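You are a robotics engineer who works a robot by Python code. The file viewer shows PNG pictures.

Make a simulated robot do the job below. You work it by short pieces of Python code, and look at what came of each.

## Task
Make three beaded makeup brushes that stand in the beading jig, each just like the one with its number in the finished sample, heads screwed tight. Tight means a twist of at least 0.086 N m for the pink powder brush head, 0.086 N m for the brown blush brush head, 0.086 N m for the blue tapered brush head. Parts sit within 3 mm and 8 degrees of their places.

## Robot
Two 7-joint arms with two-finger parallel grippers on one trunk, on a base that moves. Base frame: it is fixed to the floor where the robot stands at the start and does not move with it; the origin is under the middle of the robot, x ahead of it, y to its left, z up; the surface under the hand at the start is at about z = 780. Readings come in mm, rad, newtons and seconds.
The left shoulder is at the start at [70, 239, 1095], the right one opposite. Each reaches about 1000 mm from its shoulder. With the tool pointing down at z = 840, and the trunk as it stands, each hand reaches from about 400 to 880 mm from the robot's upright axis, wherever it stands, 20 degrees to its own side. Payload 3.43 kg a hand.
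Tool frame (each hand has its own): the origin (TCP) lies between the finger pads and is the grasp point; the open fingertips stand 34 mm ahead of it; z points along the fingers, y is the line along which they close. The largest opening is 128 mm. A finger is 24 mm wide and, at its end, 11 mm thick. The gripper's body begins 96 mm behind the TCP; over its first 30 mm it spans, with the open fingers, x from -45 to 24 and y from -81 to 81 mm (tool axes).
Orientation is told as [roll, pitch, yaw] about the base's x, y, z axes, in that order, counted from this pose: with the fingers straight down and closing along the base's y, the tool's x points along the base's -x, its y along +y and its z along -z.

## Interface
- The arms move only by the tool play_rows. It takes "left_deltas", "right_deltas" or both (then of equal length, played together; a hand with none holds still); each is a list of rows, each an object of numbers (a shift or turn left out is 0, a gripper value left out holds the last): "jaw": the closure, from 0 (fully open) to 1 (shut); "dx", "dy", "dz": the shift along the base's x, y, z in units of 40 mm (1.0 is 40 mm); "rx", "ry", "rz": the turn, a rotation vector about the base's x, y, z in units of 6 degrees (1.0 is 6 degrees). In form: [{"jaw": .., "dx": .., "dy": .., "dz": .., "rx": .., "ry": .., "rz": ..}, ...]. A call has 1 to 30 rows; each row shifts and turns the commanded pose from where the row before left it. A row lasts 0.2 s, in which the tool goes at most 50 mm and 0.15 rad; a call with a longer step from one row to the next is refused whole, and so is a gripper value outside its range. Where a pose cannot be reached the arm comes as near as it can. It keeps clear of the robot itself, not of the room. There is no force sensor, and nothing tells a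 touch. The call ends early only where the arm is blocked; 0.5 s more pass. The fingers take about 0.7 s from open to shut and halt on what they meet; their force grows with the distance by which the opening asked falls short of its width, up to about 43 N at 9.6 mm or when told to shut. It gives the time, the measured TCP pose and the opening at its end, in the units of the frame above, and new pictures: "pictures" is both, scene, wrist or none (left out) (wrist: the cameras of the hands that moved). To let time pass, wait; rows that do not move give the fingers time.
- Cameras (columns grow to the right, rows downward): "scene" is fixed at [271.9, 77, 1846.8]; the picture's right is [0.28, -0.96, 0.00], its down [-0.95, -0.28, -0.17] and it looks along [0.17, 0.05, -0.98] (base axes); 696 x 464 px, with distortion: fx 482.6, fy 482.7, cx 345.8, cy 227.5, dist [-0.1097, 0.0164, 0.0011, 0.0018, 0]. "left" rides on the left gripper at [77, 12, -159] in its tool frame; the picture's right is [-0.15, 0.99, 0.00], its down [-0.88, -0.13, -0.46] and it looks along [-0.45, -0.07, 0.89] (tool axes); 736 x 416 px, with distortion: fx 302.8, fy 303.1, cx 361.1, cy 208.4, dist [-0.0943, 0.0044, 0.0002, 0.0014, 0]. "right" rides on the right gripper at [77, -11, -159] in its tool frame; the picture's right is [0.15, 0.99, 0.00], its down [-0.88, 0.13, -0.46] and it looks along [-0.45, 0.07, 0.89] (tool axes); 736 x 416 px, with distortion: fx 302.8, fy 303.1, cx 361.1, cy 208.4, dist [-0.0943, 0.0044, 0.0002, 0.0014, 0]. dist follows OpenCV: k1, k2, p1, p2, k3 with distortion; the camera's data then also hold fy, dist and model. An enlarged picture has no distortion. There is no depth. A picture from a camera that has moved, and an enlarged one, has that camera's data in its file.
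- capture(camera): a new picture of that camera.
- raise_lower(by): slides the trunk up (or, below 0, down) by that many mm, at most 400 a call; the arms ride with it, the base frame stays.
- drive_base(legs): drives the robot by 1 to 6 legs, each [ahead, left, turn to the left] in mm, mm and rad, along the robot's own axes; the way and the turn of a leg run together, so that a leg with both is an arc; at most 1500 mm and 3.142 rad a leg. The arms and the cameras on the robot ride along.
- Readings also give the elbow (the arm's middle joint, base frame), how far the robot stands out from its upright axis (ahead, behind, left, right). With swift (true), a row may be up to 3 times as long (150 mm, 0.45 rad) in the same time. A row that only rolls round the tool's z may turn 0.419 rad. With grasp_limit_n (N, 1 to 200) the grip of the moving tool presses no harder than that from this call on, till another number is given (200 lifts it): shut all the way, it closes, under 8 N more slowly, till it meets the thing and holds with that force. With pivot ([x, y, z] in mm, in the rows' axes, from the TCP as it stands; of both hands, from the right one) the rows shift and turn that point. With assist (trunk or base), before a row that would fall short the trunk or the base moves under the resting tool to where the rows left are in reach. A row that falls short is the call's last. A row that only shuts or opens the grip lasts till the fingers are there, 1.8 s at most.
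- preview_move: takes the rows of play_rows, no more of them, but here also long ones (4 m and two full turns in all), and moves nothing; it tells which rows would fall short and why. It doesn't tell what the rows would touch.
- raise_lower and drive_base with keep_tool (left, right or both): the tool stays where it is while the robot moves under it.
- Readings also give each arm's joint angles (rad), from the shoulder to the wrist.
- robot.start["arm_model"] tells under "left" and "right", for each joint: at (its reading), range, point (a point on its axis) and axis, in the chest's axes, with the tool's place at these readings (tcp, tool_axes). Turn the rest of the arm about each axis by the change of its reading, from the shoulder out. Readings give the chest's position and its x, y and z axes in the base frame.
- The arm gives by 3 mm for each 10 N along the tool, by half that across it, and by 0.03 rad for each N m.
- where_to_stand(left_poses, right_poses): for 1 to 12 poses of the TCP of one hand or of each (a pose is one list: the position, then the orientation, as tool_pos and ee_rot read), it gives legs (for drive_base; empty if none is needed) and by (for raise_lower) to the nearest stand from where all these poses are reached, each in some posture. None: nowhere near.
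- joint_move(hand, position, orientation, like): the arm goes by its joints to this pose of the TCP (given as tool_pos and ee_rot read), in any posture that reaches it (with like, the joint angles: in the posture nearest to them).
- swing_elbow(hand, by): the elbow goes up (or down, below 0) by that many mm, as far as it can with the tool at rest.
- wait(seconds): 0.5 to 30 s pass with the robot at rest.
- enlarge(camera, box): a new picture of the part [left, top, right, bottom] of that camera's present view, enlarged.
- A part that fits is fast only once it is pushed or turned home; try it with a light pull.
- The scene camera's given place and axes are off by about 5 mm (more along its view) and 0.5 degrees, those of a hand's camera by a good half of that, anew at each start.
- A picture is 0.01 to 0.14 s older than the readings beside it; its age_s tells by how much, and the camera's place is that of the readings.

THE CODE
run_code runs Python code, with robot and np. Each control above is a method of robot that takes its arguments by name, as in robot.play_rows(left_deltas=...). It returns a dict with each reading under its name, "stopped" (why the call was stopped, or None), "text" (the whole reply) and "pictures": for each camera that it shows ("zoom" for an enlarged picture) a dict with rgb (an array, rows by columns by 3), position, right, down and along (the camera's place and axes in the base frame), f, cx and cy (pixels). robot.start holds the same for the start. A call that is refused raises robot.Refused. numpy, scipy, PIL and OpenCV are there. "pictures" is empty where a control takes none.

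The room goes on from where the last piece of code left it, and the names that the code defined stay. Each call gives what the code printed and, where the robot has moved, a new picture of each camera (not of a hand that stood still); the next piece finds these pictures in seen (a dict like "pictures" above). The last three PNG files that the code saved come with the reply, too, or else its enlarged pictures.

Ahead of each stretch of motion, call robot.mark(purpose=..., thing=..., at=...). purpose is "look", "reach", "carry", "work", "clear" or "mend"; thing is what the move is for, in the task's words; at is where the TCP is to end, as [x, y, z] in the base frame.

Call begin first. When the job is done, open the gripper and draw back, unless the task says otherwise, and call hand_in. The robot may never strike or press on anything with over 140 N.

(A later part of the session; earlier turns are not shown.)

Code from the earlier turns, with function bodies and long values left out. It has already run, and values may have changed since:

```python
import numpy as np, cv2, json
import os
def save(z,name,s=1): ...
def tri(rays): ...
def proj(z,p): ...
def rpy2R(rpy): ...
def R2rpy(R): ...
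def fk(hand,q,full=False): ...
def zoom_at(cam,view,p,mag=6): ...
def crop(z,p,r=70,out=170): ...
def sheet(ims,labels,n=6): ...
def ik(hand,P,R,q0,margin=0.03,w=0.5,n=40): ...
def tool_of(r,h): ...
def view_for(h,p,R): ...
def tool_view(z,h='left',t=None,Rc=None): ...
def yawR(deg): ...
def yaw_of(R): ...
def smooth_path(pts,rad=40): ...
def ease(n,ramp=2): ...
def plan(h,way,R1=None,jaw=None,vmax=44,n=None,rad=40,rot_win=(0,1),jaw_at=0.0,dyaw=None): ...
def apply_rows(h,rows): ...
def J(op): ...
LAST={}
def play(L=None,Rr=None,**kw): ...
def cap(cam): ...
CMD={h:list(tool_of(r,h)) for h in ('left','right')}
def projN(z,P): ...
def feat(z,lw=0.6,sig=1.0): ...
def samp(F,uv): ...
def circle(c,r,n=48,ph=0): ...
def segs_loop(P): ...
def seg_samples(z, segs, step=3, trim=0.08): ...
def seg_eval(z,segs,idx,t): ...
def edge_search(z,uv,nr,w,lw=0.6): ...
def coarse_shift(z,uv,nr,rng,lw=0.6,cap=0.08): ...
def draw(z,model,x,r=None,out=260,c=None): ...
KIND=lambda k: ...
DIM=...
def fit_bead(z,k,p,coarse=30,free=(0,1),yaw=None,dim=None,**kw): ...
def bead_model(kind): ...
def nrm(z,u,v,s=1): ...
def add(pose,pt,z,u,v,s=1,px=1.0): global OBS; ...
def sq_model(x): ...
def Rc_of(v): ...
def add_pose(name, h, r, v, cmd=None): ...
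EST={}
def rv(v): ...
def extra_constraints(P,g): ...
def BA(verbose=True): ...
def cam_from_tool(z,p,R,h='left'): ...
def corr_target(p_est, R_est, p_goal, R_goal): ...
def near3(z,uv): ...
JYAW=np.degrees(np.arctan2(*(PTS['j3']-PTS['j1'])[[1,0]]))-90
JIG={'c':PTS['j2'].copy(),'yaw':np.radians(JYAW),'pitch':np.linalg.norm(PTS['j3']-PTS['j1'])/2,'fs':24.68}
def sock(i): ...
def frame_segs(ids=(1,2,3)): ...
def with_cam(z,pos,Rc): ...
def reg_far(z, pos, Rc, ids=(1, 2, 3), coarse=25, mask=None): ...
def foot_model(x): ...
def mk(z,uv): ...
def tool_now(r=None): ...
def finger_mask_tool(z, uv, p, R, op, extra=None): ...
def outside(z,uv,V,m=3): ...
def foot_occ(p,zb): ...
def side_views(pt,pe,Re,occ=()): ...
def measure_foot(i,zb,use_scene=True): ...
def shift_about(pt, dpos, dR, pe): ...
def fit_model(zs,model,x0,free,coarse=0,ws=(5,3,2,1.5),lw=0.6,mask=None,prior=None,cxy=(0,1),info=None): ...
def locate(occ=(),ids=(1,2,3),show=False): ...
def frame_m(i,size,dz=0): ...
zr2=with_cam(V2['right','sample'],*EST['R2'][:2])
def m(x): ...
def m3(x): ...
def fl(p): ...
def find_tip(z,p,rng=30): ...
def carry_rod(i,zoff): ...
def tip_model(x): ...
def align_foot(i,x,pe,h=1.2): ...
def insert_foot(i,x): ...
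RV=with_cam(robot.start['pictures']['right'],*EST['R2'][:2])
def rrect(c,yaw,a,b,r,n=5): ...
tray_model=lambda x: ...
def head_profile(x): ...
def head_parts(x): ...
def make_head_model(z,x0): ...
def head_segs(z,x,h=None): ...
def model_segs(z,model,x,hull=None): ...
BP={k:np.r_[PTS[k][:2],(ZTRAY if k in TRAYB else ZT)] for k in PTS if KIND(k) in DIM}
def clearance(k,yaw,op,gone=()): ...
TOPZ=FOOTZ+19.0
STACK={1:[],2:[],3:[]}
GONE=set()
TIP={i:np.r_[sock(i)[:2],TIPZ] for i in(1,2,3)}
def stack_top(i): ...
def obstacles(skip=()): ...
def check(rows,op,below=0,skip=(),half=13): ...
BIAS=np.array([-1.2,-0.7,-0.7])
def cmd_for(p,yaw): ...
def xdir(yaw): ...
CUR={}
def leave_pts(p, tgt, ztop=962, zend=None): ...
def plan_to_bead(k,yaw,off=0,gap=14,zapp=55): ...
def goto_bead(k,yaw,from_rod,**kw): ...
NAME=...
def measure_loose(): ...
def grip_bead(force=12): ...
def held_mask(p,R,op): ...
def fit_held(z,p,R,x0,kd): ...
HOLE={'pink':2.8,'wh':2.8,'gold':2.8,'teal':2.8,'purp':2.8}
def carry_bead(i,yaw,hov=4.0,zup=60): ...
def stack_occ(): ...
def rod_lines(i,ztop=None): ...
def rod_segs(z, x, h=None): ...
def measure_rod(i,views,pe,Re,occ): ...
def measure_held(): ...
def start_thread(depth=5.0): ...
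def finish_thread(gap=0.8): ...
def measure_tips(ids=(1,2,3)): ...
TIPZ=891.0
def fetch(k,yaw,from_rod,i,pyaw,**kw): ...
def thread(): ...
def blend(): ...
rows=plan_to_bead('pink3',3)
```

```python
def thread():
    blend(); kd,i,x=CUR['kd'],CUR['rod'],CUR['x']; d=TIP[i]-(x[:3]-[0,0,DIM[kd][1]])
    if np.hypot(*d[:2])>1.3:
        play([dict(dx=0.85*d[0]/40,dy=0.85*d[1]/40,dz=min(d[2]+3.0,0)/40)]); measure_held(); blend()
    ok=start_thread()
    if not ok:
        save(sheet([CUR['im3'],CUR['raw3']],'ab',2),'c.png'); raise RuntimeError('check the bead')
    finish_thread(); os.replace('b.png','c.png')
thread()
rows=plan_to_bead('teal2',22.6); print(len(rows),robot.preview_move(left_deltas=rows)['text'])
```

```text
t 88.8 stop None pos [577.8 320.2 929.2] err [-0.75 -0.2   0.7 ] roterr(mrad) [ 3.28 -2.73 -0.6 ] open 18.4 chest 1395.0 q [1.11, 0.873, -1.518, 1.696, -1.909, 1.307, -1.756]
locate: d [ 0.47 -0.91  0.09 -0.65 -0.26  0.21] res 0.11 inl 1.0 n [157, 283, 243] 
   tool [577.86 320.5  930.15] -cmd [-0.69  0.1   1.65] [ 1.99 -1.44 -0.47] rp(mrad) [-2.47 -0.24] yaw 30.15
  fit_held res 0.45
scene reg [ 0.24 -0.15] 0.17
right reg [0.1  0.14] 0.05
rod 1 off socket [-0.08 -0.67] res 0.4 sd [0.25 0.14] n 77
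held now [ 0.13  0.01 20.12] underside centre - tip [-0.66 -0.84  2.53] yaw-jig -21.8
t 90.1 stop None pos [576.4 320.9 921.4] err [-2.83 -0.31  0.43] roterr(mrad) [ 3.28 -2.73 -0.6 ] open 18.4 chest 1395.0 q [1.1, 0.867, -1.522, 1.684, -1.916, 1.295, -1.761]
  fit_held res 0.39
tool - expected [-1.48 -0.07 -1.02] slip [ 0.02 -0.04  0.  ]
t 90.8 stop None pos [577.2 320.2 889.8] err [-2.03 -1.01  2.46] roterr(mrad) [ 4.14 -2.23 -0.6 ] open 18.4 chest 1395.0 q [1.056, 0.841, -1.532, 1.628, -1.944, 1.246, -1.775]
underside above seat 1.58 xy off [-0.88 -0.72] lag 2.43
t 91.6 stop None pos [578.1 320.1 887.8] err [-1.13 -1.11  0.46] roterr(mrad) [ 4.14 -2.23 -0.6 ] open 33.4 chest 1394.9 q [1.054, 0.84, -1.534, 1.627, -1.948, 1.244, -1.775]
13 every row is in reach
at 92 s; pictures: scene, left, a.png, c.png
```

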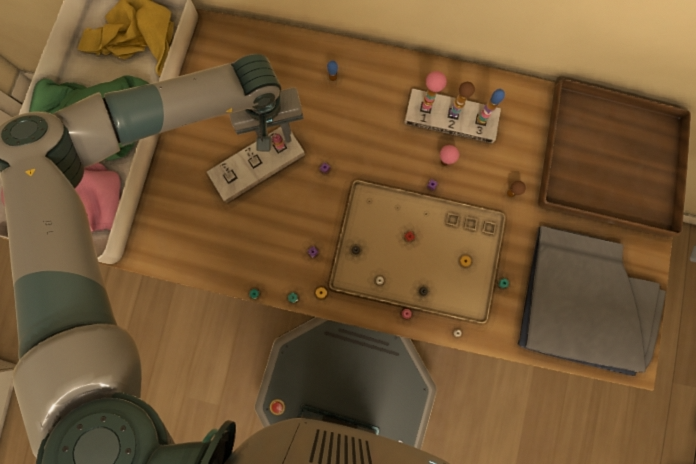

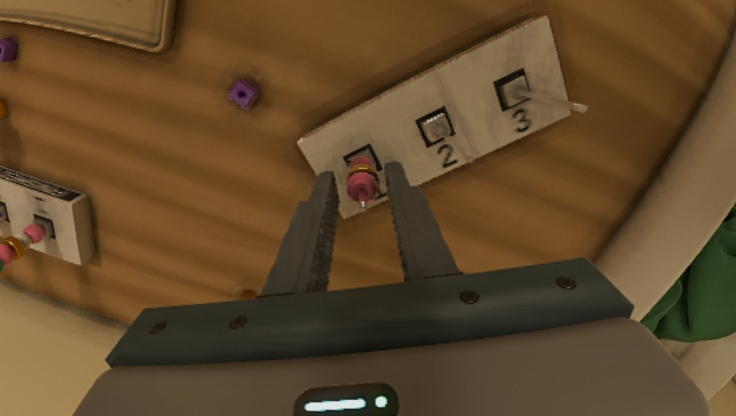

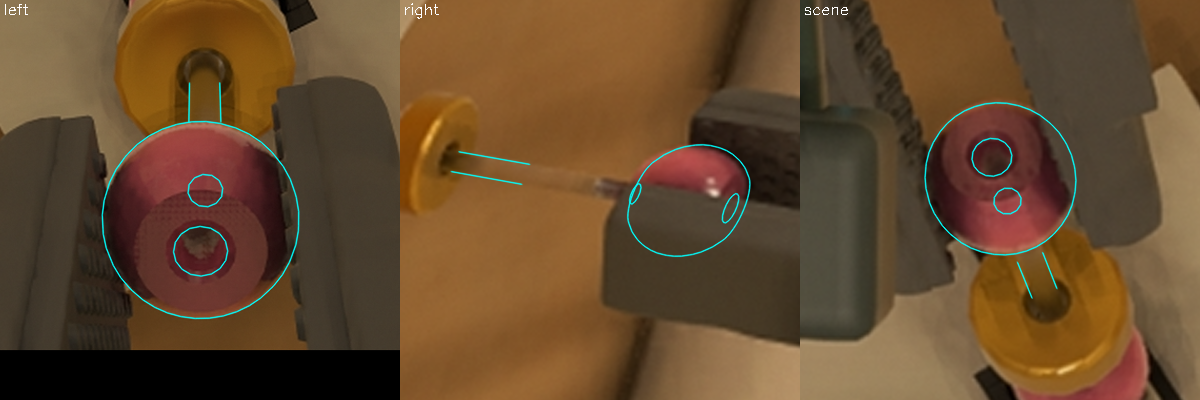

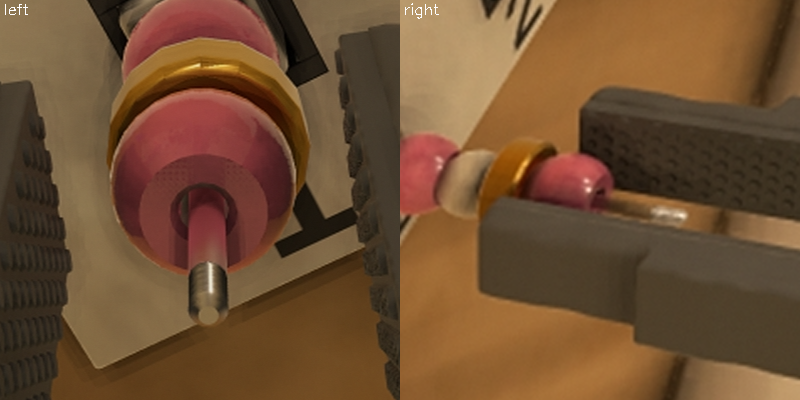

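```python
_play=play
def play(L=None,Rr=None,**kw):
    if L is not None and len(L)>6:
        t=robot.preview_move(left_deltas=L)['text']
        assert t.startswith('every row is in reach'),t
    return _play(L,Rr,**kw)
def revert():
    e=CUR['pe']-CMD['left'][0]; return np.r_[0.35*(e-BIAS)[:2],0]
def start_thread(depth=5.0,k=1.0):
    kd,i,x=CUR['kd'],CUR['rod'],CUR['x']; h=DIM[kd][1]; d=TIP[i]-(x[:3]-[0,0,h]); gap=-d[2]; c=d+k*revert()
    d1=max(gap-2.5,0); rest=gap-d1+depth
    rows=[dict(dx=c[0]/40,dy=c[1]/40,dz=-d1/40),dict(dz=-0.25*rest/40),dict(dz=-0.35*rest/40),dict(dz=-0.4*rest/40)]
    r=play(rows); CUR['zb']=TIPZ-depth
    p,R,v=tool_now(); exp=CUR['pe']+[d[0],d[1],-gap-depth]
    pv=cam_from_tool(v,p,R); top=p+R@CUR['held']; z=cam_from_tool(zoom_at('left',pv,top),p,R)
    y=fit_held(z,p,R,[*top,np.radians(yaw_of(R))+CUR['hyaw'],*DIM[kd]],kd)
    slip=R.T@(y[:3]-p)-CUR['held']; lag=p[2]-exp[2]; print('tool - expected',p-exp,'slip',slip)
    CUR['im3']=draw(z,bead_model(kd),y,r=160,out=400); CUR['raw3']=crop(z,y[:3],r=120,out=400)
    return lag<1.9 and np.abs(slip).max()<1.2
def thread():
    blend(); kd,i,x=CUR['kd'],CUR['rod'],CUR['x']; d=TIP[i]-(x[:3]-[0,0,DIM[kd][1]]); k=1.0
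    if np.hypot(*d[:2])>1.6:
        c=d+revert(); play([dict(dx=c[0]/40,dy=c[1]/40,dz=min(d[2]+3.0,0)/40)]); measure_held(); blend(); k=0.4
    ok=start_thread(k=k)
    if not ok:
        save(sheet([CUR['im3'],CUR['raw3']],'ab',2),'c.png'); raise RuntimeError('check the bead')
    finish_thread(); os.replace('b.png','c.png')
x=fetch('teal2',22.6,1,1,JYAW)
```

```text
clearance [('gold1', np.float64(21.3)), ('rod2', np.float64(22.3)), ('teal1', np.float64(41.6))]
t 94.7 stop None pos [263.8 194.  818.7] err [-2.78 -1.72 -1.74] roterr(mrad) [ 4.24 -3.15 -2.44] open 33.4 chest 1393.1 q [0.679, 0.794, -1.78, 2.271, -2.616, 1.407, -1.103]
bead [264.64 195.35 793.74] -map [-0.74  0.34] yaw 53.5 size 18.8 res 0.24 tool [263.39 194.59 818.38] bead-tool [1.25 0.76] tips above base 3.14
t 96.2 stop None pos [266.5 194.6 819.3] err [-1.32 -1.88 -0.5 ] roterr(mrad) [ 6.77  1.15 -5.45] open 18.8 chest 1393.1 q [0.684, 0.796, -1.778, 2.265, -2.606, 1.403, -1.11]
  fit_held res 1.01
held top centre in tool [ 0.99  0.1  24.74] rel yaw 30.4 open 18.8
clearance [('gold1', np.float64(28.5)), ('rod2', np.float64(36.1)), ('teal1', np.float64(46.6))]
t 99.1 stop None pos [579.4 321.  933.6] err [-0.96 -1.63  0.66] roterr(mrad) [ 4.75 -0.66 -4.88] open 18.8 chest 1395.1 q [1.08, 0.873, -1.466, 1.7, -1.925, 1.34, -1.44]
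locate: d [ 0.13 -0.01  0.13 -0.15 -0.01  0.44] res 0.22 inl 0.94 n [162, 294, 214] 
   tool [578.73 321.74 933.89] -cmd [-1.63 -0.88  0.95] [ 5.4  -1.26 -3.63] rp(mrad) [-0.03 -1.88] yaw 48.83
  fit_held res 1.04
scene reg [ 0.24 -0.15] 0.16
right reg [ 0.16 -0.02] 0.08
rod 1 off socket [ 0.07 -0.02] res 0.49 sd [0.35 0.69] n 24
held now [ 1.22 -0.44 24.74] underside centre - tip [-0.3  -1.34  5.65] yaw-jig 31.1
at 99 s; pictures: scene, left, b.png, a.png
```

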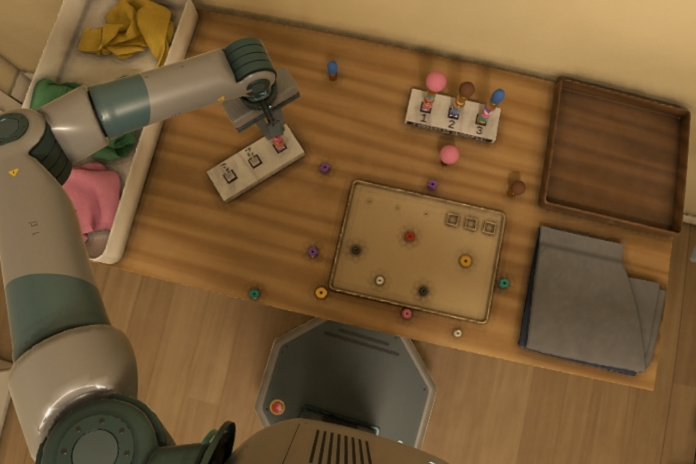

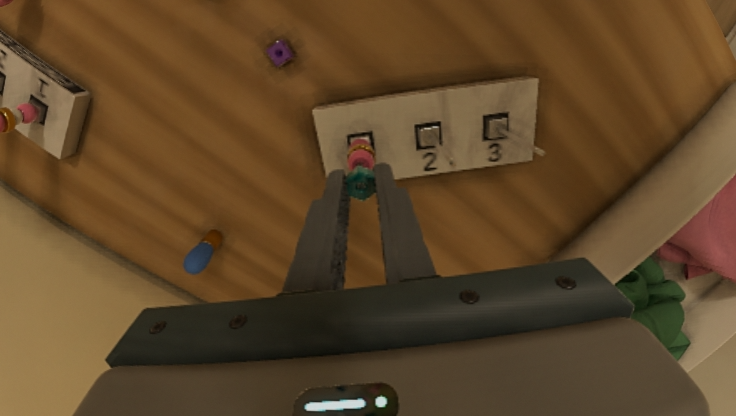

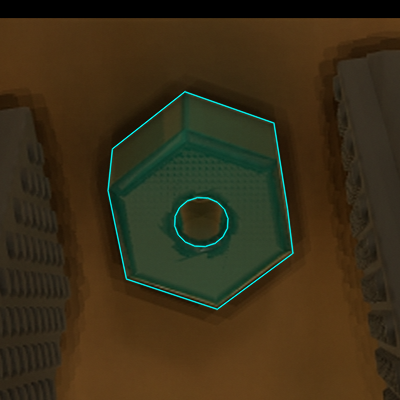

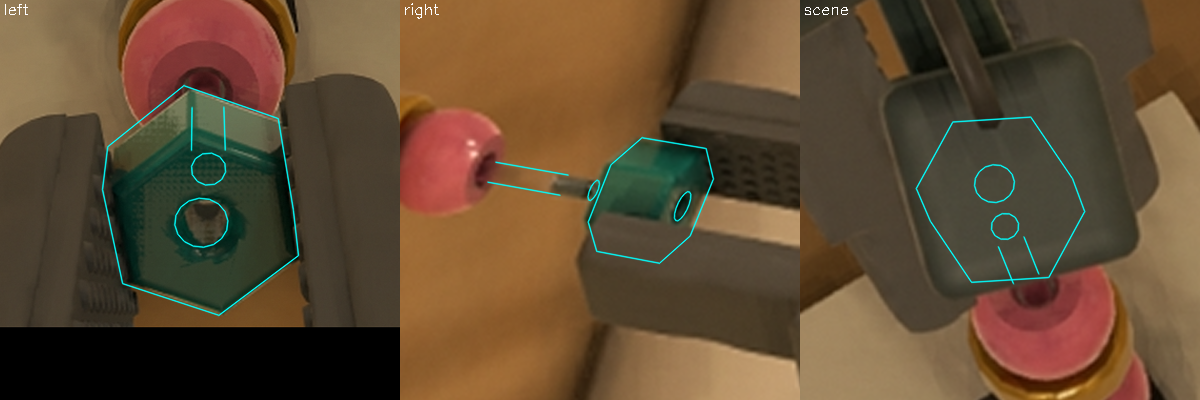

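```python
HOLE.update(teal=0,purp=0,gold=0)
DIM['teal'][0]=18.85; DIM['gold'][0]=23.4
def fit_held(z,p,R,x0,kd):
    op=LAST['r']['left_opening']; m=bead_model(kd); x0=np.array(x0,float); x0[6]=HOLE[kd]
    x,e=fit_model(z,m,x0,[0,1]+([3] if kd in('purp','teal') else []),coarse=20,ws=(8,6,4,3,2),mask=held_mask(p,R,op),prior=lambda y:np.array([((R.T@(y[:3]-p))[1]-0.03)/0.06,(y[3]-x0[3])/0.05]))
    print('  fit_held res',round(e,2)); x[6]=3.4; return x
def measure_rod(i,views,pe,Re,occ):
    op=LAST['r']['left_opening']; cam=pe+np.array([[a,b,c] for a in(55,103) for b in(-14,38) for c in(-130,-200)])@Re.T
    def mk(z,uv):
        ok=finger_mask_tool(z,uv,pe,Re,op)
        for V in occ: ok&=outside(z,uv,V,1)
        if z['position'][2]>1700: ok&=outside(z,uv,cam,1)
        return ok
    x0=np.array([*TIP[i][:2],max(stack_top(i)+2,845),TIPZ-1.5]); inf={}
    try: x,e=fit_model(views,rod_segs,x0,[0,1],ws=(6,4,3,2),lw=2.0,mask=mk,prior=lambda y:(y[:2]-x0[:2])/0.5,info=inf)
    except ValueError: return x0
    print('rod',i,'off socket',x[:2]-sock(i)[:2],'res',round(e,2),'sd',inf['sd'],'n',inf['n']); return x
TIP[1][:2]=sock(1)[:2]+[-0.1,-0.67]
x=measure_held()
```

```text
locate: d [ 0.13 -0.01  0.13 -0.15 -0.01  0.44] res 0.22 inl 0.95 n [162, 294, 214] 
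   tool [578.73 321.74 933.89] -cmd [-1.63 -0.89  0.95] [ 5.4  -1.25 -3.63] rp(mrad) [-0.03 -1.88] yaw 48.83
  fit_held res 0.54
scene reg [ 0.24 -0.14] 0.16
right reg [ 0.17 -0.03] 0.08
rod 1 off socket [-0.04 -0.68] res 0.43 sd [0.3  0.49] n 24
held now [ 0.95  0.04 24.74] underside centre - tip [-0.38 -0.15  5.65] yaw-jig 29.9
at 99 s; pictures: a.png
```

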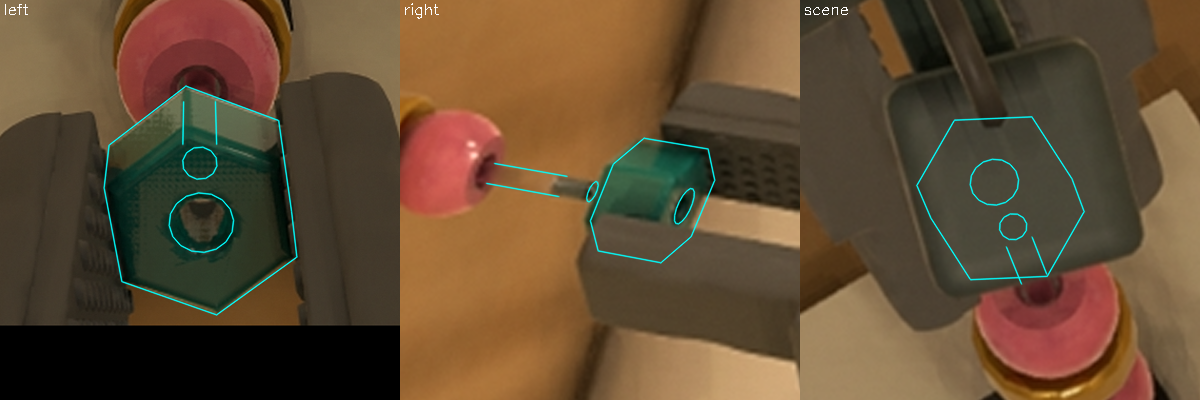

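```python
thread()
x=fetch('purp2',-19.2,1,2,JYAW-45)
```

```text
t 100.3 stop None pos [578.4 322.  923.6] err [-2.22 -0.71  1.31] roterr(mrad) [ 4.95 -3.48 -4.88] open 18.8 chest 1395.0 q [1.066, 0.866, -1.47, 1.684, -1.937, 1.325, -1.443]
  fit_held res 0.21
tool - expected [-0.5   0.21  0.35] slip [-0.08 -0.05  0.  ]
t 101.5 stop None pos [579.3 322.1 908.6] err [-1.32 -0.61  3.45] roterr(mrad) [ 7.11 -4.04 -3.88] open 18.8 chest 1396.1 q [1.047, 0.853, -1.475, 1.656, -1.951, 1.299, -1.454]
underside above seat 3.29 xy off [0.11 0.66] lag 3.44
Traceback (most recent call last):
  File "code57", line 2, in <module>
    thread()
    ~~~~~~^^
  File "code55", line 28, in thread
    finish_thread(); os.replace('b.png','c.png')
    ~~~~~~~~~~~~~^^
  File "code49", line 8, in finish_thread
    assert p[2]-CMD['left'][0][2]<3
           ^^^^^^^^^^^^^^^^^^^^^^^^
AssertionError
at 102 s; pictures: scene, left, 407_zoom.png
```

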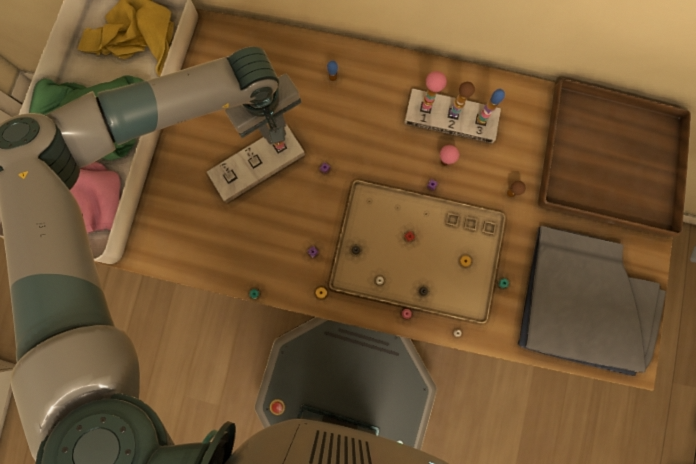

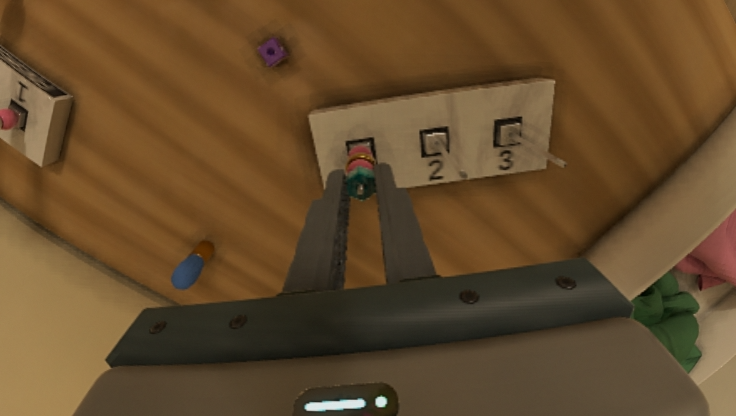

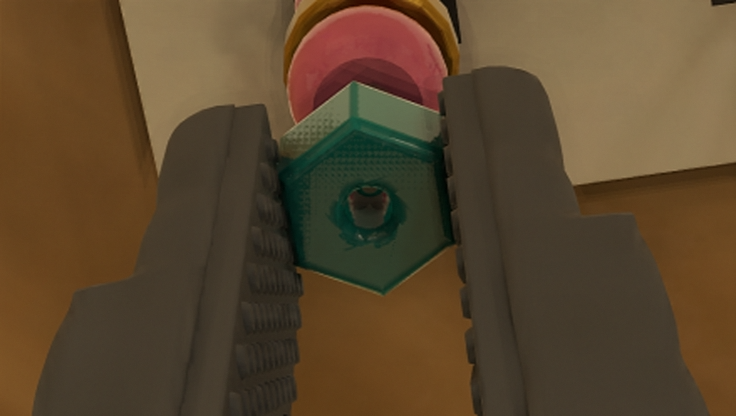

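```python
pe,Re,ZZ,v=locate(stack_occ()); zs,zr=side_views(np.r_[sock(1)[:2],855],pe,Re,stack_occ())
def upright(z,c,W=100,H=130,s=6):
    # picture resampled on a vertical plane through c that faces the camera
    d=np.r_[c[:2]-z['position'][:2],0]; d/=np.linalg.norm(d); e=np.array([d[1],-d[0],0])
    a,b=np.meshgrid((np.arange(int(W*s))-W*s/2)/s,(H*s/2-np.arange(int(H*s)))/s)
    uv=projN(z,(np.array(c)+a[...,None]*e+b[...,None]*[0,0,1]).reshape(-1,3)).reshape(*a.shape,2).astype(np.float32)
    im=cv2.remap(z['rgb'],uv[...,0],uv[...,1],cv2.INTER_CUBIC).copy()
    for zz in range(int(np.ceil((c[2]-H/2)/10))*10,int(c[2]+H/2),10):
        y=int(round(H*s/2-(zz-c[2])*s)); cv2.line(im,(0,y),(14,y),(255,255,255),1); cv2.putText(im,str(zz),(16,y+4),0,0.4,(255,255,255),1)
    return im
x=np.zeros(7); zz=TOPZ; 
def stack_fit(i,zs_,upto=None):
    zz=TOPZ; out=[]
    for k in STACK[i][:upto]:
        kd=KIND(k); h=DIM[kd][1]; x0=[*TIP[i][:2],zz+h,JIG['yaw']+np.radians(30 if kd=='teal' else 45),*DIM[kd][:2],0]
        def mk(z,uv,zc=zz+h/2,h=h):
            return finger_mask_tool(z,uv,pe,Re,LAST['r']['left_opening'])
        x,e=fit_model(zs_,bead_model(kd),x0,[0,1,2],ws=(5,3,2),mask=mk,prior=lambda y:(y[:2]-TIP[i][:2])/0.4)
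        print(k,'centre z',round(x[2]-h/2,2),'expected',round(zz+h/2,2),round(e,2)); zz=x[2]; out.append(x)
    return out
stack_fit(1,[zr])
save(np.hstack([upright(zr,np.r_[sock(1)[:2],855],W=70),upright(zr2,np.array([770.7,-100.6,855]),W=70)]),'a.png')
print('hex underside',(pe+Re@CUR['held'])[2]-12.5)
```

```text
locate: d [-0.12 -0.58 -0.18 -0.25  0.23 -0.23] res 0.21 inl 0.97 n [151, 282, 219] 
   tool [579.1  321.93 908.42] -cmd [-1.52 -0.77  3.27] [ 6.18 -3.52 -3.65] rp(mrad) [-1.22 -3.96] yaw 48.83
scene reg [ 0.23 -0.16] 0.17
right reg [ 0.44 -0.08] 0.13
pink1 centre z 819.17 expected 821.31 1.4
wh1 centre z 835.21 expected 834.17 1.55
gold2 centre z 848.42 expected 846.21 1.0
pink3 centre z 859.92 expected 860.92 0.64
hex underside 871.1763950000485
at 102 s; pictures: a.png
```

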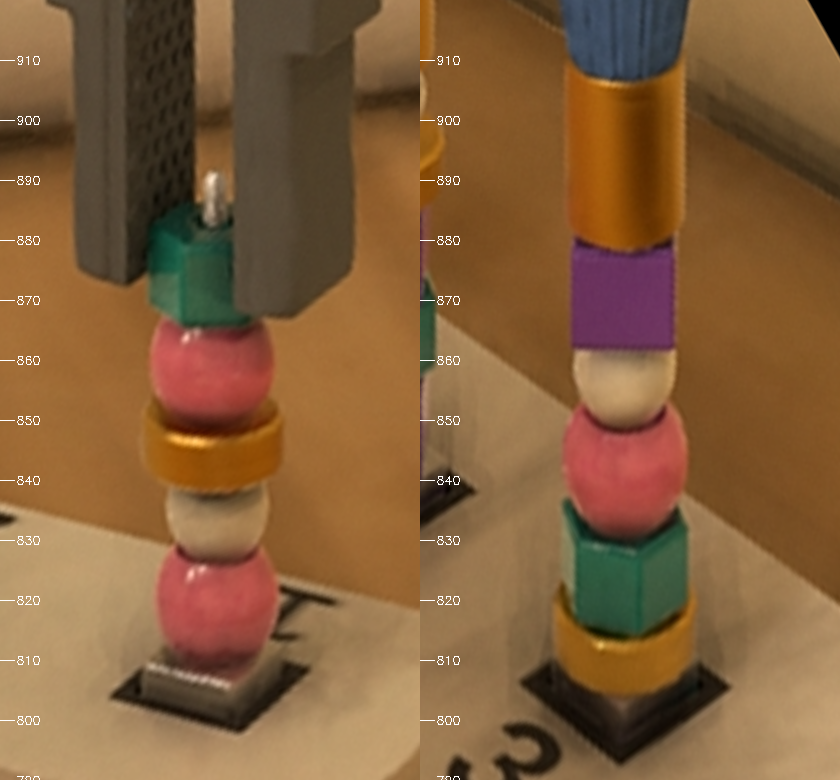

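```python
robot.mark(purpose="clear",thing=NAME['teal'],at=[579,322,950])
play([dict(jaw=J(33),dz=1.5/40),dict(jaw=J(33))]); STACK[1].append('teal2')
for k_,h_ in (('pink',17.2),('wh',13.9),('gold',9.0),('teal',12.8),('purp',16.9)): DIM[k_][1]=h_
def finish_thread(gap=1.2):
    kd,i=CUR['kd'],CUR['rod']; p,R,v=tool_now(); zb=0.5*(CUR['zb']+(p+R@CUR['held'])[2]-DIM[kd][1]); dz=zb-(stack_top(i)+gap)
    p=CMD['left'][0]
    if dz>0.5: r=play(plan('left',[p-[0,0,dz]],vmax=18 if dz>25 else 8))
    p,R,v=tool_now(); top=p+R@CUR['held']; print('underside above seat',round(top[2]-DIM[kd][1]-stack_top(i),2),'xy off',top[:2]-TIP[i][:2],'lag',round(p[2]-CMD['left'][0][2],2))
    assert p[2]-CMD['left'][0][2]<4
    robot.mark(purpose="clear",thing=NAME[kd],at=fl([*p[:2],950]))
    play([dict(jaw=J(DIM[kd][0]+12))])
    STACK[i].append(CUR['k'])
    zr=with_cam(zoom_at('right',RV,np.r_[sock(i)[:2],850]),*EST['R2'][:2]); z=cam_from_tool(zoom_at('left',cam_from_tool(v,p,R),top),p,R)
    save(sheet([crop(z,top,r=200,out=400),upright(zr,np.r_[sock(i)[:2],850],100,100,4)],['left','right'],2),'b.png')
x=fetch('purp2',-19.2,1,2,JYAW-45)
```

```text
t 102.3 stop None pos [577.5 322.7 907.3] err [-3.12 -0.01  0.65] roterr(mrad) [ 1.65  3.38 -6.89] open 32.6 chest 1396.0 q [1.047, 0.852, -1.475, 1.649, -1.941, 1.304, -1.459]
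clearance [('rod2', np.float64(29.4)), ('stack2', np.float64(64.8)), ('rod3', np.float64(91.6))]
t 105.4 stop None pos [562.3 213.2 821. ] err [-1.55  1.13  0.06] roterr(mrad) [ 0.51 -0.91 -1.9 ] open 31.3 chest 1395.4 q [1.023, 0.625, -1.66, 1.559, -2.042, 1.169, -2.424]
bead [562.02 212.82 798.14] -map [-0.63  1.45] yaw -19.8 size 16.78 res 0.41 tool [562.42 212.5  821.35] bead-tool [-0.41  0.33] tips above base 6.11
t 106.9 stop None pos [560.9 213.5 817.6] err [-2.54  1.11 -0.23] roterr(mrad) [ 4.65  1.89 -1.9 ] open 16.4 chest 1395.4 q [1.019, 0.621, -1.663, 1.548, -2.042, 1.168, -2.428]
  fit_held res 0.25
held top centre in tool [-0.05  0.03 19.89] rel yaw -0.1 open 16.4
clearance [('rod1', np.float64(25.5)), ('stack1', np.float64(27.1)), ('rod3', np.float64(38.6))]
t 109.3 stop None pos [526.8 367.5 932.7] err [-3.38  1.71  0.21] roterr(mrad) [ 7.13 -1.79 -2.48] open 16.4 chest 1395.7 q [1.096, 1.023, -1.555, 1.833, -1.925, 1.262, -2.21]
locate: d [ 0.03 -0.96 -0.88 -0.64 -0.06  0.17] res 0.09 inl 1.0 n [1, 179, 192] 
   tool [527.54 366.27 932.54] -cmd [-2.64  0.48  0.05] [ 5.9  -1.26 -1.75] rp(mrad) [ 1.8  -1.39] yaw 3.94
  fit_held res 0.08
scene reg [-0.05  0.12] 0.22
right reg [0.11 0.08] 0.06
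rod 2 off socket [-0.81  0.19] res 0.38 sd [0.19 0.08] n 90
held now [ 0.14  0.03 19.89] underside centre - tip [-1.39  1.51  4.75] yaw-jig -44.7
at 109 s; pictures: scene, left, b.png, a.png
```

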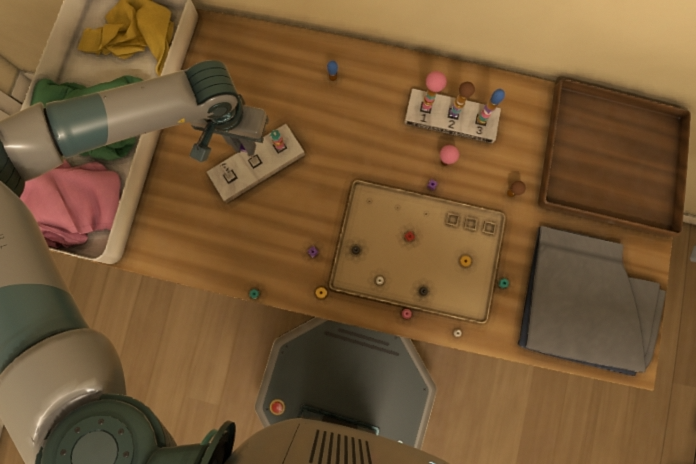

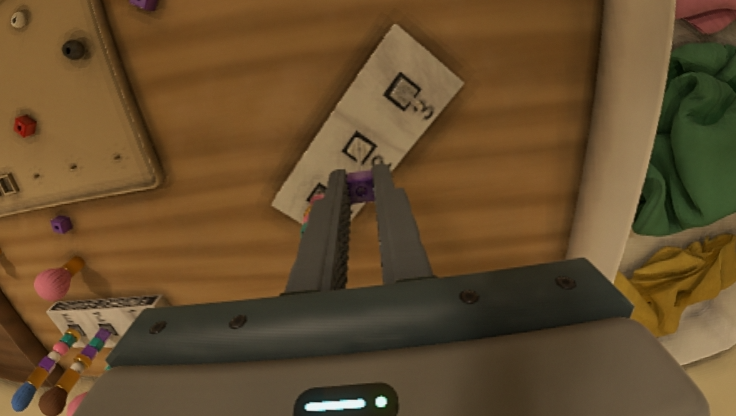

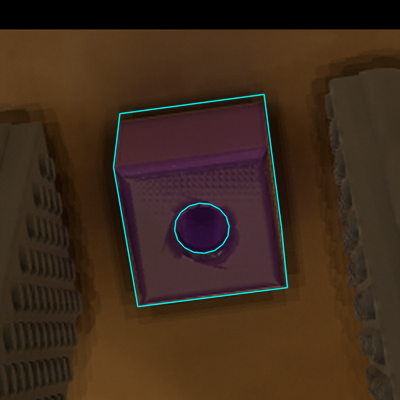

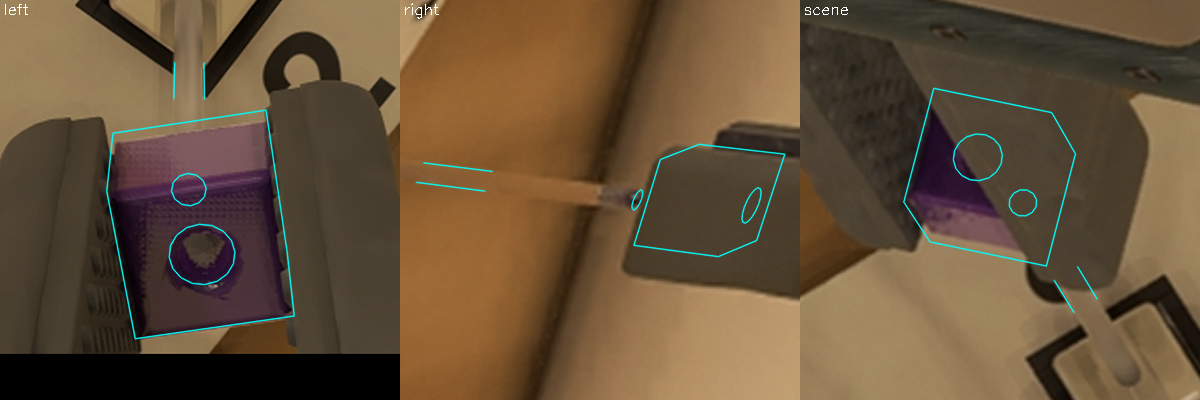

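```python
thread()
x=fetch('teal1',19.5,2,2,JYAW)
```

```text
t 109.9 stop None pos [527.9 364.5 931.1] err [-3.08 -0.19  0.36] roterr(mrad) [ 7.13 -1.79 -2.48] open 16.4 chest 1395.7 q [1.096, 1.018, -1.555, 1.829, -1.927, 1.262, -2.21]
locate: d [-0.   -0.29  0.09 -0.12  0.    0.36] res 0.06 inl 1.0 n [1, 184, 195] 
   tool [528.68 364.93 931.17] -cmd [-2.29  0.25  0.44] [ 6.84 -1.35 -2.  ] rp(mrad) [ 2.74 -1.55] yaw 3.92
  fit_held res 0.1
scene reg [-0.04  0.13] 0.22
right reg [-0.02  0.14] 0.07
rod 2 off socket [-0.92  0.07] res 0.39 sd [0.18 0.08] n 93
held now [ 0.32  0.03 19.89] underside centre - tip [-0.31  0.3   3.39] yaw-jig -44.8
t 111.1 stop None pos [527.9 362.6 923.2] err [-3.05 -1.9   0.85] roterr(mrad) [ 7.13 -1.79 -2.48] open 16.4 chest 1394.5 q [1.11, 1.012, -1.592, 1.82, -1.927, 1.239, -2.203]
  fit_held res 0.09
tool - expected [-0.29 -0.71  0.63] slip [ 0.29  0.   -0.  ]
t 112.9 stop None pos [528.2 364.9 849.9] err [-2.75  0.4  -0.4 ] roterr(mrad) [ 7.13 -1.79 -2.48] open 16.4 chest 1394.5 q [1.007, 0.944, -1.614, 1.681, -1.99, 1.122, -2.232]
underside above seat 0.15 xy off [-0.07  0.8 ] lag -0.3
t 113.5 stop None pos [529.8 365.1 850.1] err [-1.15  0.6  -0.2 ] roterr(mrad) [ 7.06 -0.79 -2.48] open 28.6 chest 1394.5 q [1.009, 0.941, -1.614, 1.677, -1.988, 1.124, -2.232]
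clearance [('stack1', np.float64(19.3)), ('stack3', np.float64(25.7)), ('rod1', np.float64(29.3))]
t 116.6 stop None pos [248.8 279.  820.5] err [-1.97  0.27  0.06] roterr(mrad) [ 2.12 -0.67 -3.34] open 32.5 chest 1392.6 q [0.634, 1.026, -1.759, 2.297, -2.648, 1.251, -1.29]
bead [247.98 278.33 794.04] -map [-1.59  0.31] yaw -15.9 size 18.77 res 0.36 tool [248.4  278.96 820.51] bead-tool [-0.42 -0.63] tips above base 5.27
t 117.9 stop None pos [249.1 277.8 817. ] err [-1.24 -0.3  -0.67] roterr(mrad) [ 6.16  2.88 -5.35] open 18.8 chest 1392.6 q [0.632, 1.021, -1.759, 2.288, -2.648, 1.251, -1.292]
  fit_held res 0.58
held top centre in tool [-0.54  0.05 23.29] rel yaw -30.9 open 18.8
clearance [('stack1', np.float64(32.6)), ('rod3', np.float64(35.0)), ('rod1', np.float64(40.7))]
t 120.6 stop None pos [528.1 367.1 930.8] err [-1.48  2.15 -0.99] roterr(mrad) [ 5.41  0.1  -2.89] open 18.6 chest 1395.4 q [1.016, 1.018, -1.44, 1.827, -1.946, 1.314, -1.449]
locate: d [ 0.46 -0.62  0.75 -0.57 -0.42  0.44] res 0.16 inl 0.99 n [148, 227, 211] 
   tool [528.9  366.34 932.22] -cmd [-0.69  1.38  0.43] [ 4.13  0.14 -1.89] rp(mrad) [ 0.19 -0.01] yaw 48.93
  fit_held res 0.34
scene reg [-0.06  0.13] 0.16
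right reg [ 0.12 -0.1 ] 0.09
rod 2 off socket [-0.31 -0.13] res 0.53 sd [0.26 0.22] n 96
held now [-0.01  0.06 23.29] underside centre - tip [-0.47  1.89  5.13] yaw-jig -28.8
at 121 s; pictures: scene, left, c.png, b.png, a.png
```

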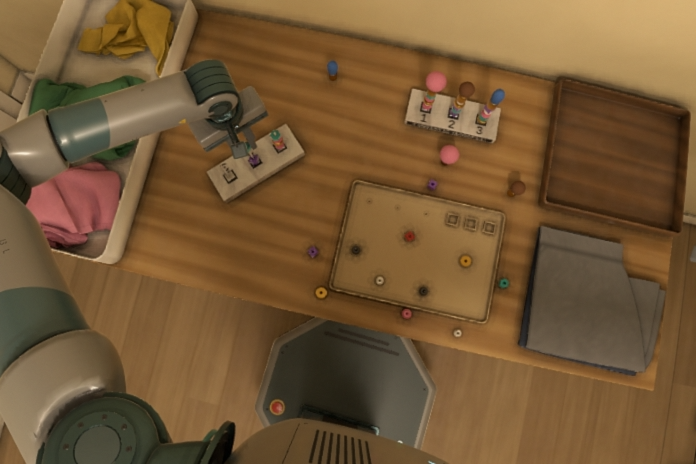

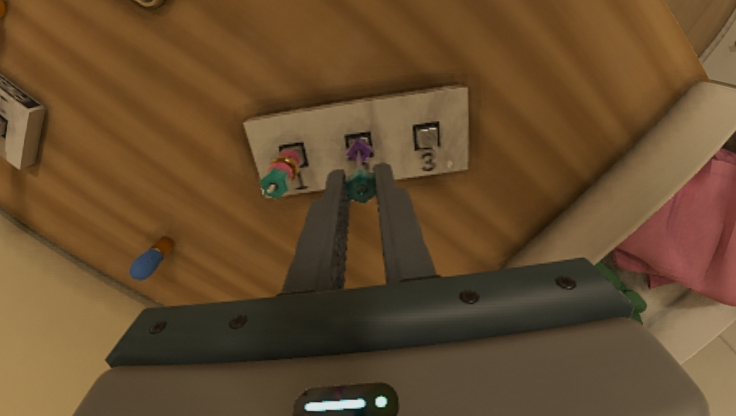

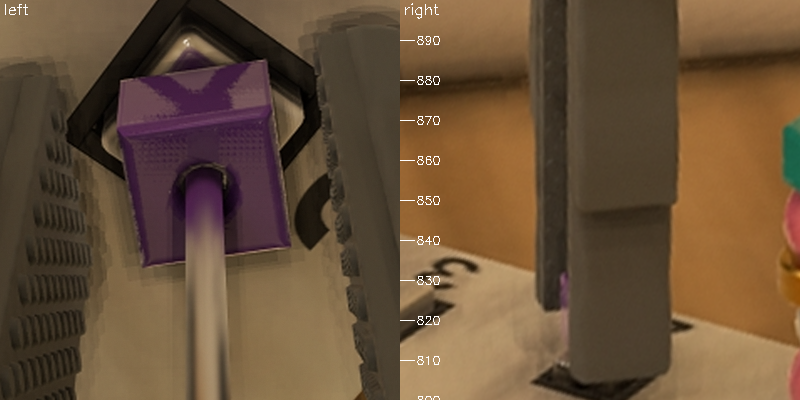

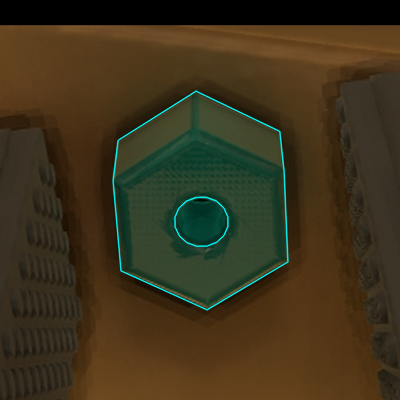

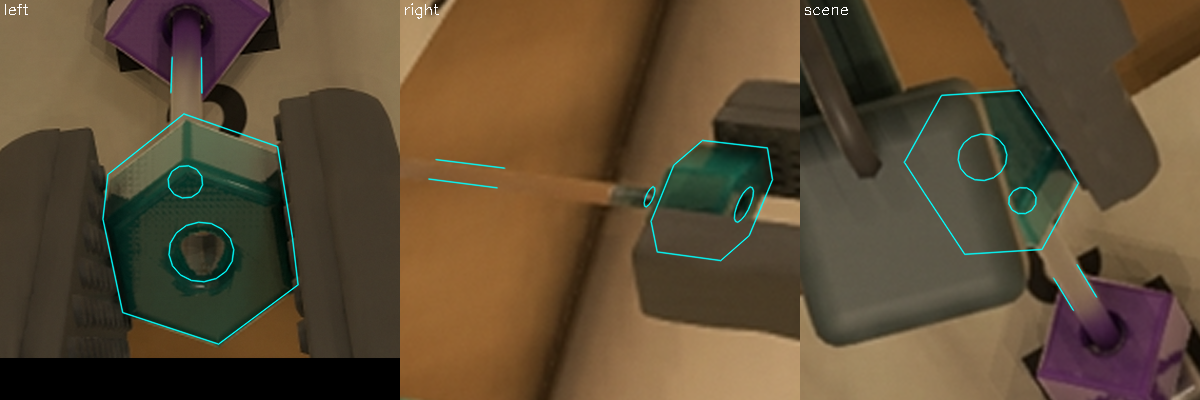

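```python
thread()
x=fetch('purp1',-27.8,2,2,JYAW-45)
```

```text
t 121.2 stop None pos [528.7 365.  929.8] err [-1.35  1.41  0.13] roterr(mrad) [ 5.61 -2.72 -2.88] open 18.6 chest 1395.4 q [1.012, 1.012, -1.442, 1.826, -1.951, 1.312, -1.443]
locate: d [-0.05 -0.5   0.96 -0.31  0.06 -0.17] res 0.17 inl 0.98 n [148, 226, 212] 
   tool [528.97 364.59 930.48] -cmd [-1.08  1.01  0.81] [ 4.99 -1.32 -1.57] rp(mrad) [-0.35 -1.62] yaw 48.95
  fit_held res 0.15
scene reg [-0.06  0.14] 0.16
right reg [-0.05  0.06] 0.08
rod 2 off socket [-0.1 -0.1] res 0.33 sd [0.21 0.19] n 85
held now [ 0.07  0.04 23.29] underside centre - tip [-0.59  0.06  3.39] yaw-jig -28.8
t 122.4 stop None pos [527.7 363.8 923.2] err [-2.76  0.27  1.92] roterr(mrad) [ 5.61 -2.72 -2.88] open 18.6 chest 1392.6 q [1.028, 1.007, -1.477, 1.817, -1.951, 1.29, -1.436]
  fit_held res 0.16
tool - expected [-1.14 -0.69  0.28] slip [ 0.64 -0.01 -0.  ]
t 124.1 stop None pos [528.2 364.  866.5] err [-2.26  0.47  0.19] roterr(mrad) [ 5.61 -2.72 -2.88] open 18.6 chest 1392.6 q [0.955, 0.958, -1.497, 1.717, -2.004, 1.203, -1.461]
underside above seat 0.83 xy off [0.06 0.12] lag 0.58
t 124.7 stop None pos [527.7 364.  866.7] err [-2.76  0.47  0.39] roterr(mrad) [ 6.92 -1.22 -2.88] open 30.4 chest 1392.6 q [0.955, 0.958, -1.497, 1.719, -2.004, 1.204, -1.459]
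clearance [('stack1', np.float64(13.1)), ('rod1', np.float64(23.1)), ('rod3', np.float64(25.8))]
t 128.2 stop None pos [371.4 182.2 822. ] err [-3.04 -0.72  1.06] roterr(mrad) [ 1.76  0.05 -1.8 ] open 30.4 chest 1395.1 q [0.899, 0.724, -1.798, 2.072, -2.37, 1.279, -2.094]
bead [372.14 182.23 798.14] -map [-1.1   0.01] yaw -31.6 size 16.86 res 0.3 tool [371.25 181.85 822.09] bead-tool [0.89 0.38] tips above base 6.86
t 129.7 stop None pos [373.8 184.  817.7] err [-1.53  0.7   0.62] roterr(mrad) [ 3.62  3.59 -0.8 ] open 16.7 chest 1395.2 q [0.897, 0.721, -1.799, 2.056, -2.367, 1.272, -2.103]
  fit_held res 0.32
held top centre in tool [-0.88  0.03 20.34] rel yaw 0.6 open 16.7
clearance [('stack1', np.float64(31.0)), ('rod3', np.float64(38.7)), ('rod1', np.float64(38.7))]
t 132.2 stop None pos [529.3 367.3 933.1] err [-0.55  2.17  0.16] roterr(mrad) [ 3.14 -2.06 -2.48] open 16.5 chest 1393.8 q [1.133, 1.025, -1.597, 1.831, -1.911, 1.243, -2.206]
locate: d [ 0.26 -0.76  0.48 -0.5  -0.21  0.62] res 0.09 inl 0.97 n [0, 103, 193] 
   tool [529.62 366.91 933.66] -cmd [-0.22  1.78  0.71] [ 2.63 -2.18 -1.06] rp(mrad) [-1.52 -2.09] yaw 3.98
  fit_held res 0.15
scene reg [-0.05  0.13] 0.17
right reg [0.05 0.02] 0.08
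rod 2 off socket [0.   0.23] res 0.36 sd [0.18 0.06] n 107
held now [-0.66  0.03 20.34] underside centre - tip [0.69 2.1  5.41] yaw-jig -43.8
at 132 s; pictures: scene, left, c.png, b.png, a.png
```

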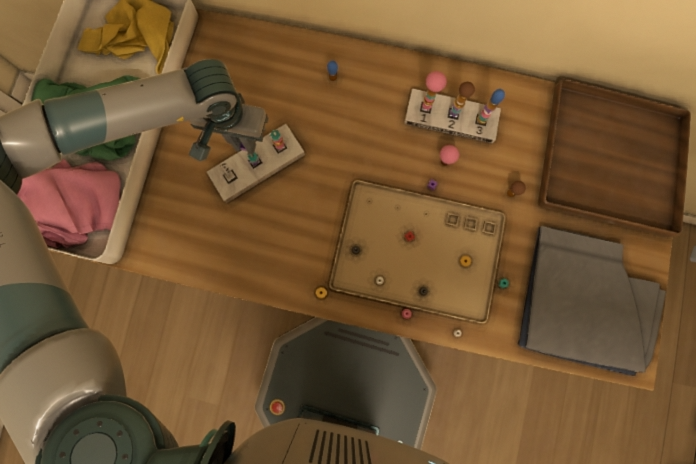

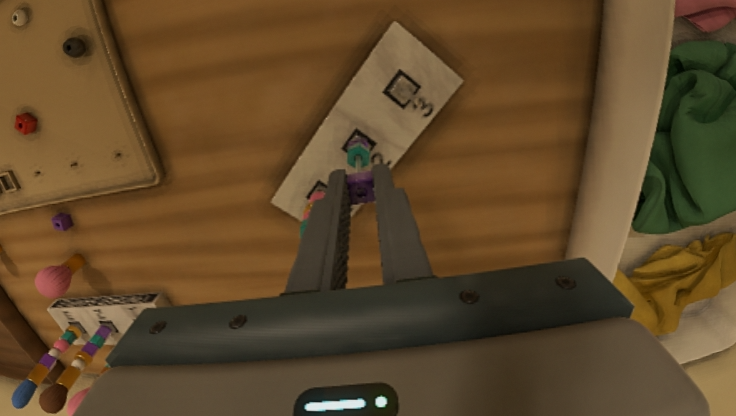

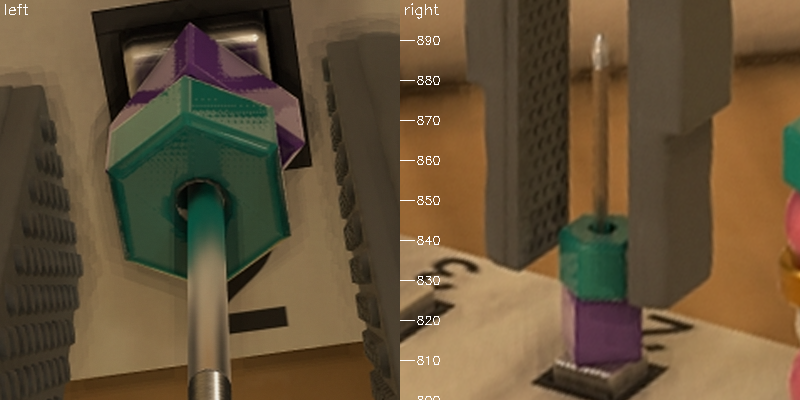

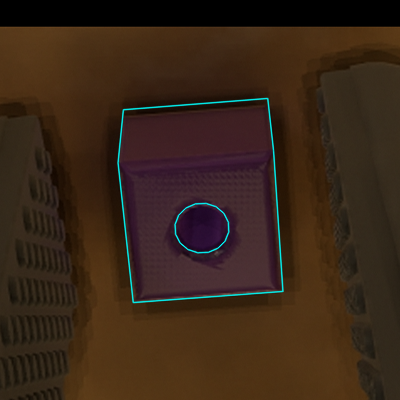

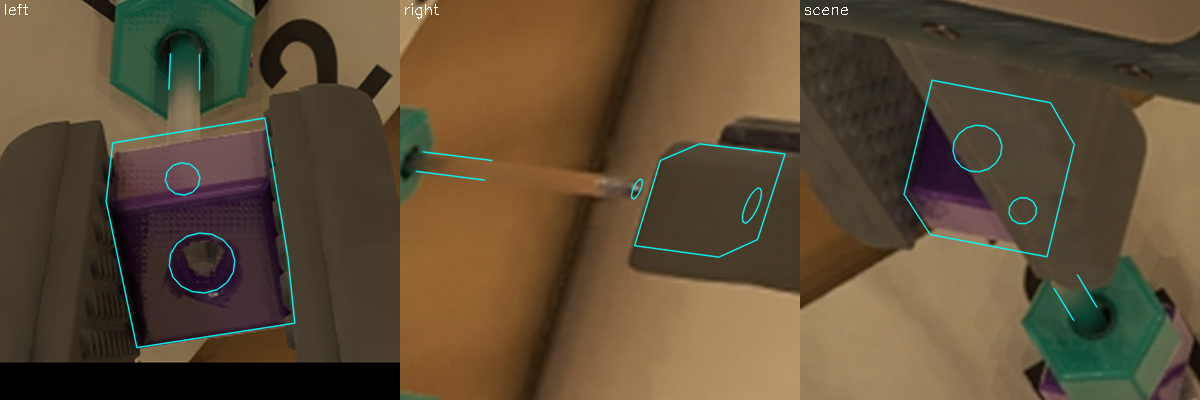

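```python
BIAS=np.array([-1.4,0.6,0.0])
thread()
print(clearance('gold1',-40,37.4,GONE))
x=fetch('gold1',-40,2,2,30)
```

```text
t 133.0 stop None pos [527.7 363.8 931.6] err [-1.76  0.36  1.07] roterr(mrad) [ 3.28 -4.06 -2.48] open 16.5 chest 1393.8 q [1.127, 1.021, -1.599, 1.836, -1.92, 1.239, -2.197]
locate: d [ 0.71  0.12 -0.46 -0.08 -0.55  0.92] res 0.09 inl 1.0 n [0, 108, 193] 
   tool [527.83 364.26 931.24] -cmd [-1.63  0.83  0.71] [ 3.79 -3.89 -1.37] rp(mrad) [-0.48 -3.87] yaw 3.96
  fit_held res 0.14
scene reg [-0.05  0.14] 0.17
right reg [-0.01  0.09] 0.07
rod 2 off socket [-0.01  0.02] res 0.4 sd [0.2  0.07] n 89
held now [-0.58  0.03 20.34] underside centre - tip [-1.14 -0.31  3.  ] yaw-jig -43.8
t 134.1 stop None pos [528.9 366.  922.7] err [-1.51  2.23  0.17] roterr(mrad) [ 3.28 -4.06 -2.48] open 16.5 chest 1393.8 q [1.115, 1.014, -1.602, 1.817, -1.925, 1.225, -2.204]
  fit_held res 0.19
tool - expected [ 0.16  0.75 -0.43] slip [ 0.31 -0.   -0.  ]
t 135.5 stop None pos [527.8 363.4 881.2] err [-2.61 -0.37  0.49] roterr(mrad) [ 3.14 -2.06 -2.48] open 16.5 chest 1393.8 q [1.056, 0.974, -1.616, 1.747, -1.967, 1.162, -2.211]
underside above seat 1.09 xy off [-0.17 -0.74] lag 0.39
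t 136.0 stop None pos [527.6 363.4 881.3] err [-2.81 -0.37  0.59] roterr(mrad) [ 4.14 -1.99 -2.48] open 28.3 chest 1393.8 q [1.056, 0.976, -1.616, 1.749, -1.967, 1.164, -2.211]
14.963493593208918
clearance [('stack1', np.float64(19.3)), ('rod1', np.float64(29.3)), ('rod3', np.float64(31.1))]
t 139.2 stop None pos [293.8 137.9 818.6] err [-0.41 -1.05 -0.64] roterr(mrad) [ 3.75  2.82 -3.87] open 37.6 chest 1394.7 q [0.836, 0.62, -1.892, 2.187, -2.512, 1.391, -2.077]
bead [292.45 140.55 790.24] -map [-0.36  1.  ] yaw 0.0 size 23.57 res 0.66 tool [294.28 137.75 819.14] bead-tool [-1.84  2.8 ] tips above base 3.9
t 140.7 stop None pos [291.4 140.6 817.2] err [-0.97 -1.15 -0.13] roterr(mrad) [ 2.22  4.1  -3.87] open 23.4 chest 1394.7 q [0.833, 0.63, -1.895, 2.189, -2.517, 1.382, -2.08]
  fit_held res 0.49
held top centre in tool [-0.56  0.05 27.21] rel yaw 40.0 open 23.4
clearance [('stack1', np.float64(26.6)), ('rod1', np.float64(34.3)), ('rod3', np.float64(37.1))]
t 143.6 stop None pos [528.5 364.8 931. ] err [-2.06  1.08 -0.21] roterr(mrad) [ 5.37 -0.36 -1.6 ] open 23.4 chest 1395.3 q [1.037, 1.016, -1.471, 1.829, -1.941, 1.3, -1.768]
locate: d [ 0.14 -0.51  0.16 -0.53 -0.3   0.74] res 0.1 inl 0.98 n [100, 213, 227] 
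   tool [528.81 364.91 931.73] -cmd [-1.74  1.19  0.52] [ 4.98 -0.43 -0.71] rp(mrad) [ 0.63 -0.87] yaw 30.13
  fit_held res 1.35
scene reg [-0.06  0.13] 0.16
right reg [ 0.09 -0.02] 0.08
rod 2 off socket [0.02 0.01] res 0.59 sd [0.27 0.46] n 33
held now [-0.34  0.02 27.21] underside centre - tip [-0.54  0.49  4.52] yaw-jig 21.2
at 144 s; pictures: scene, left, c.png, b.png, a.png
```

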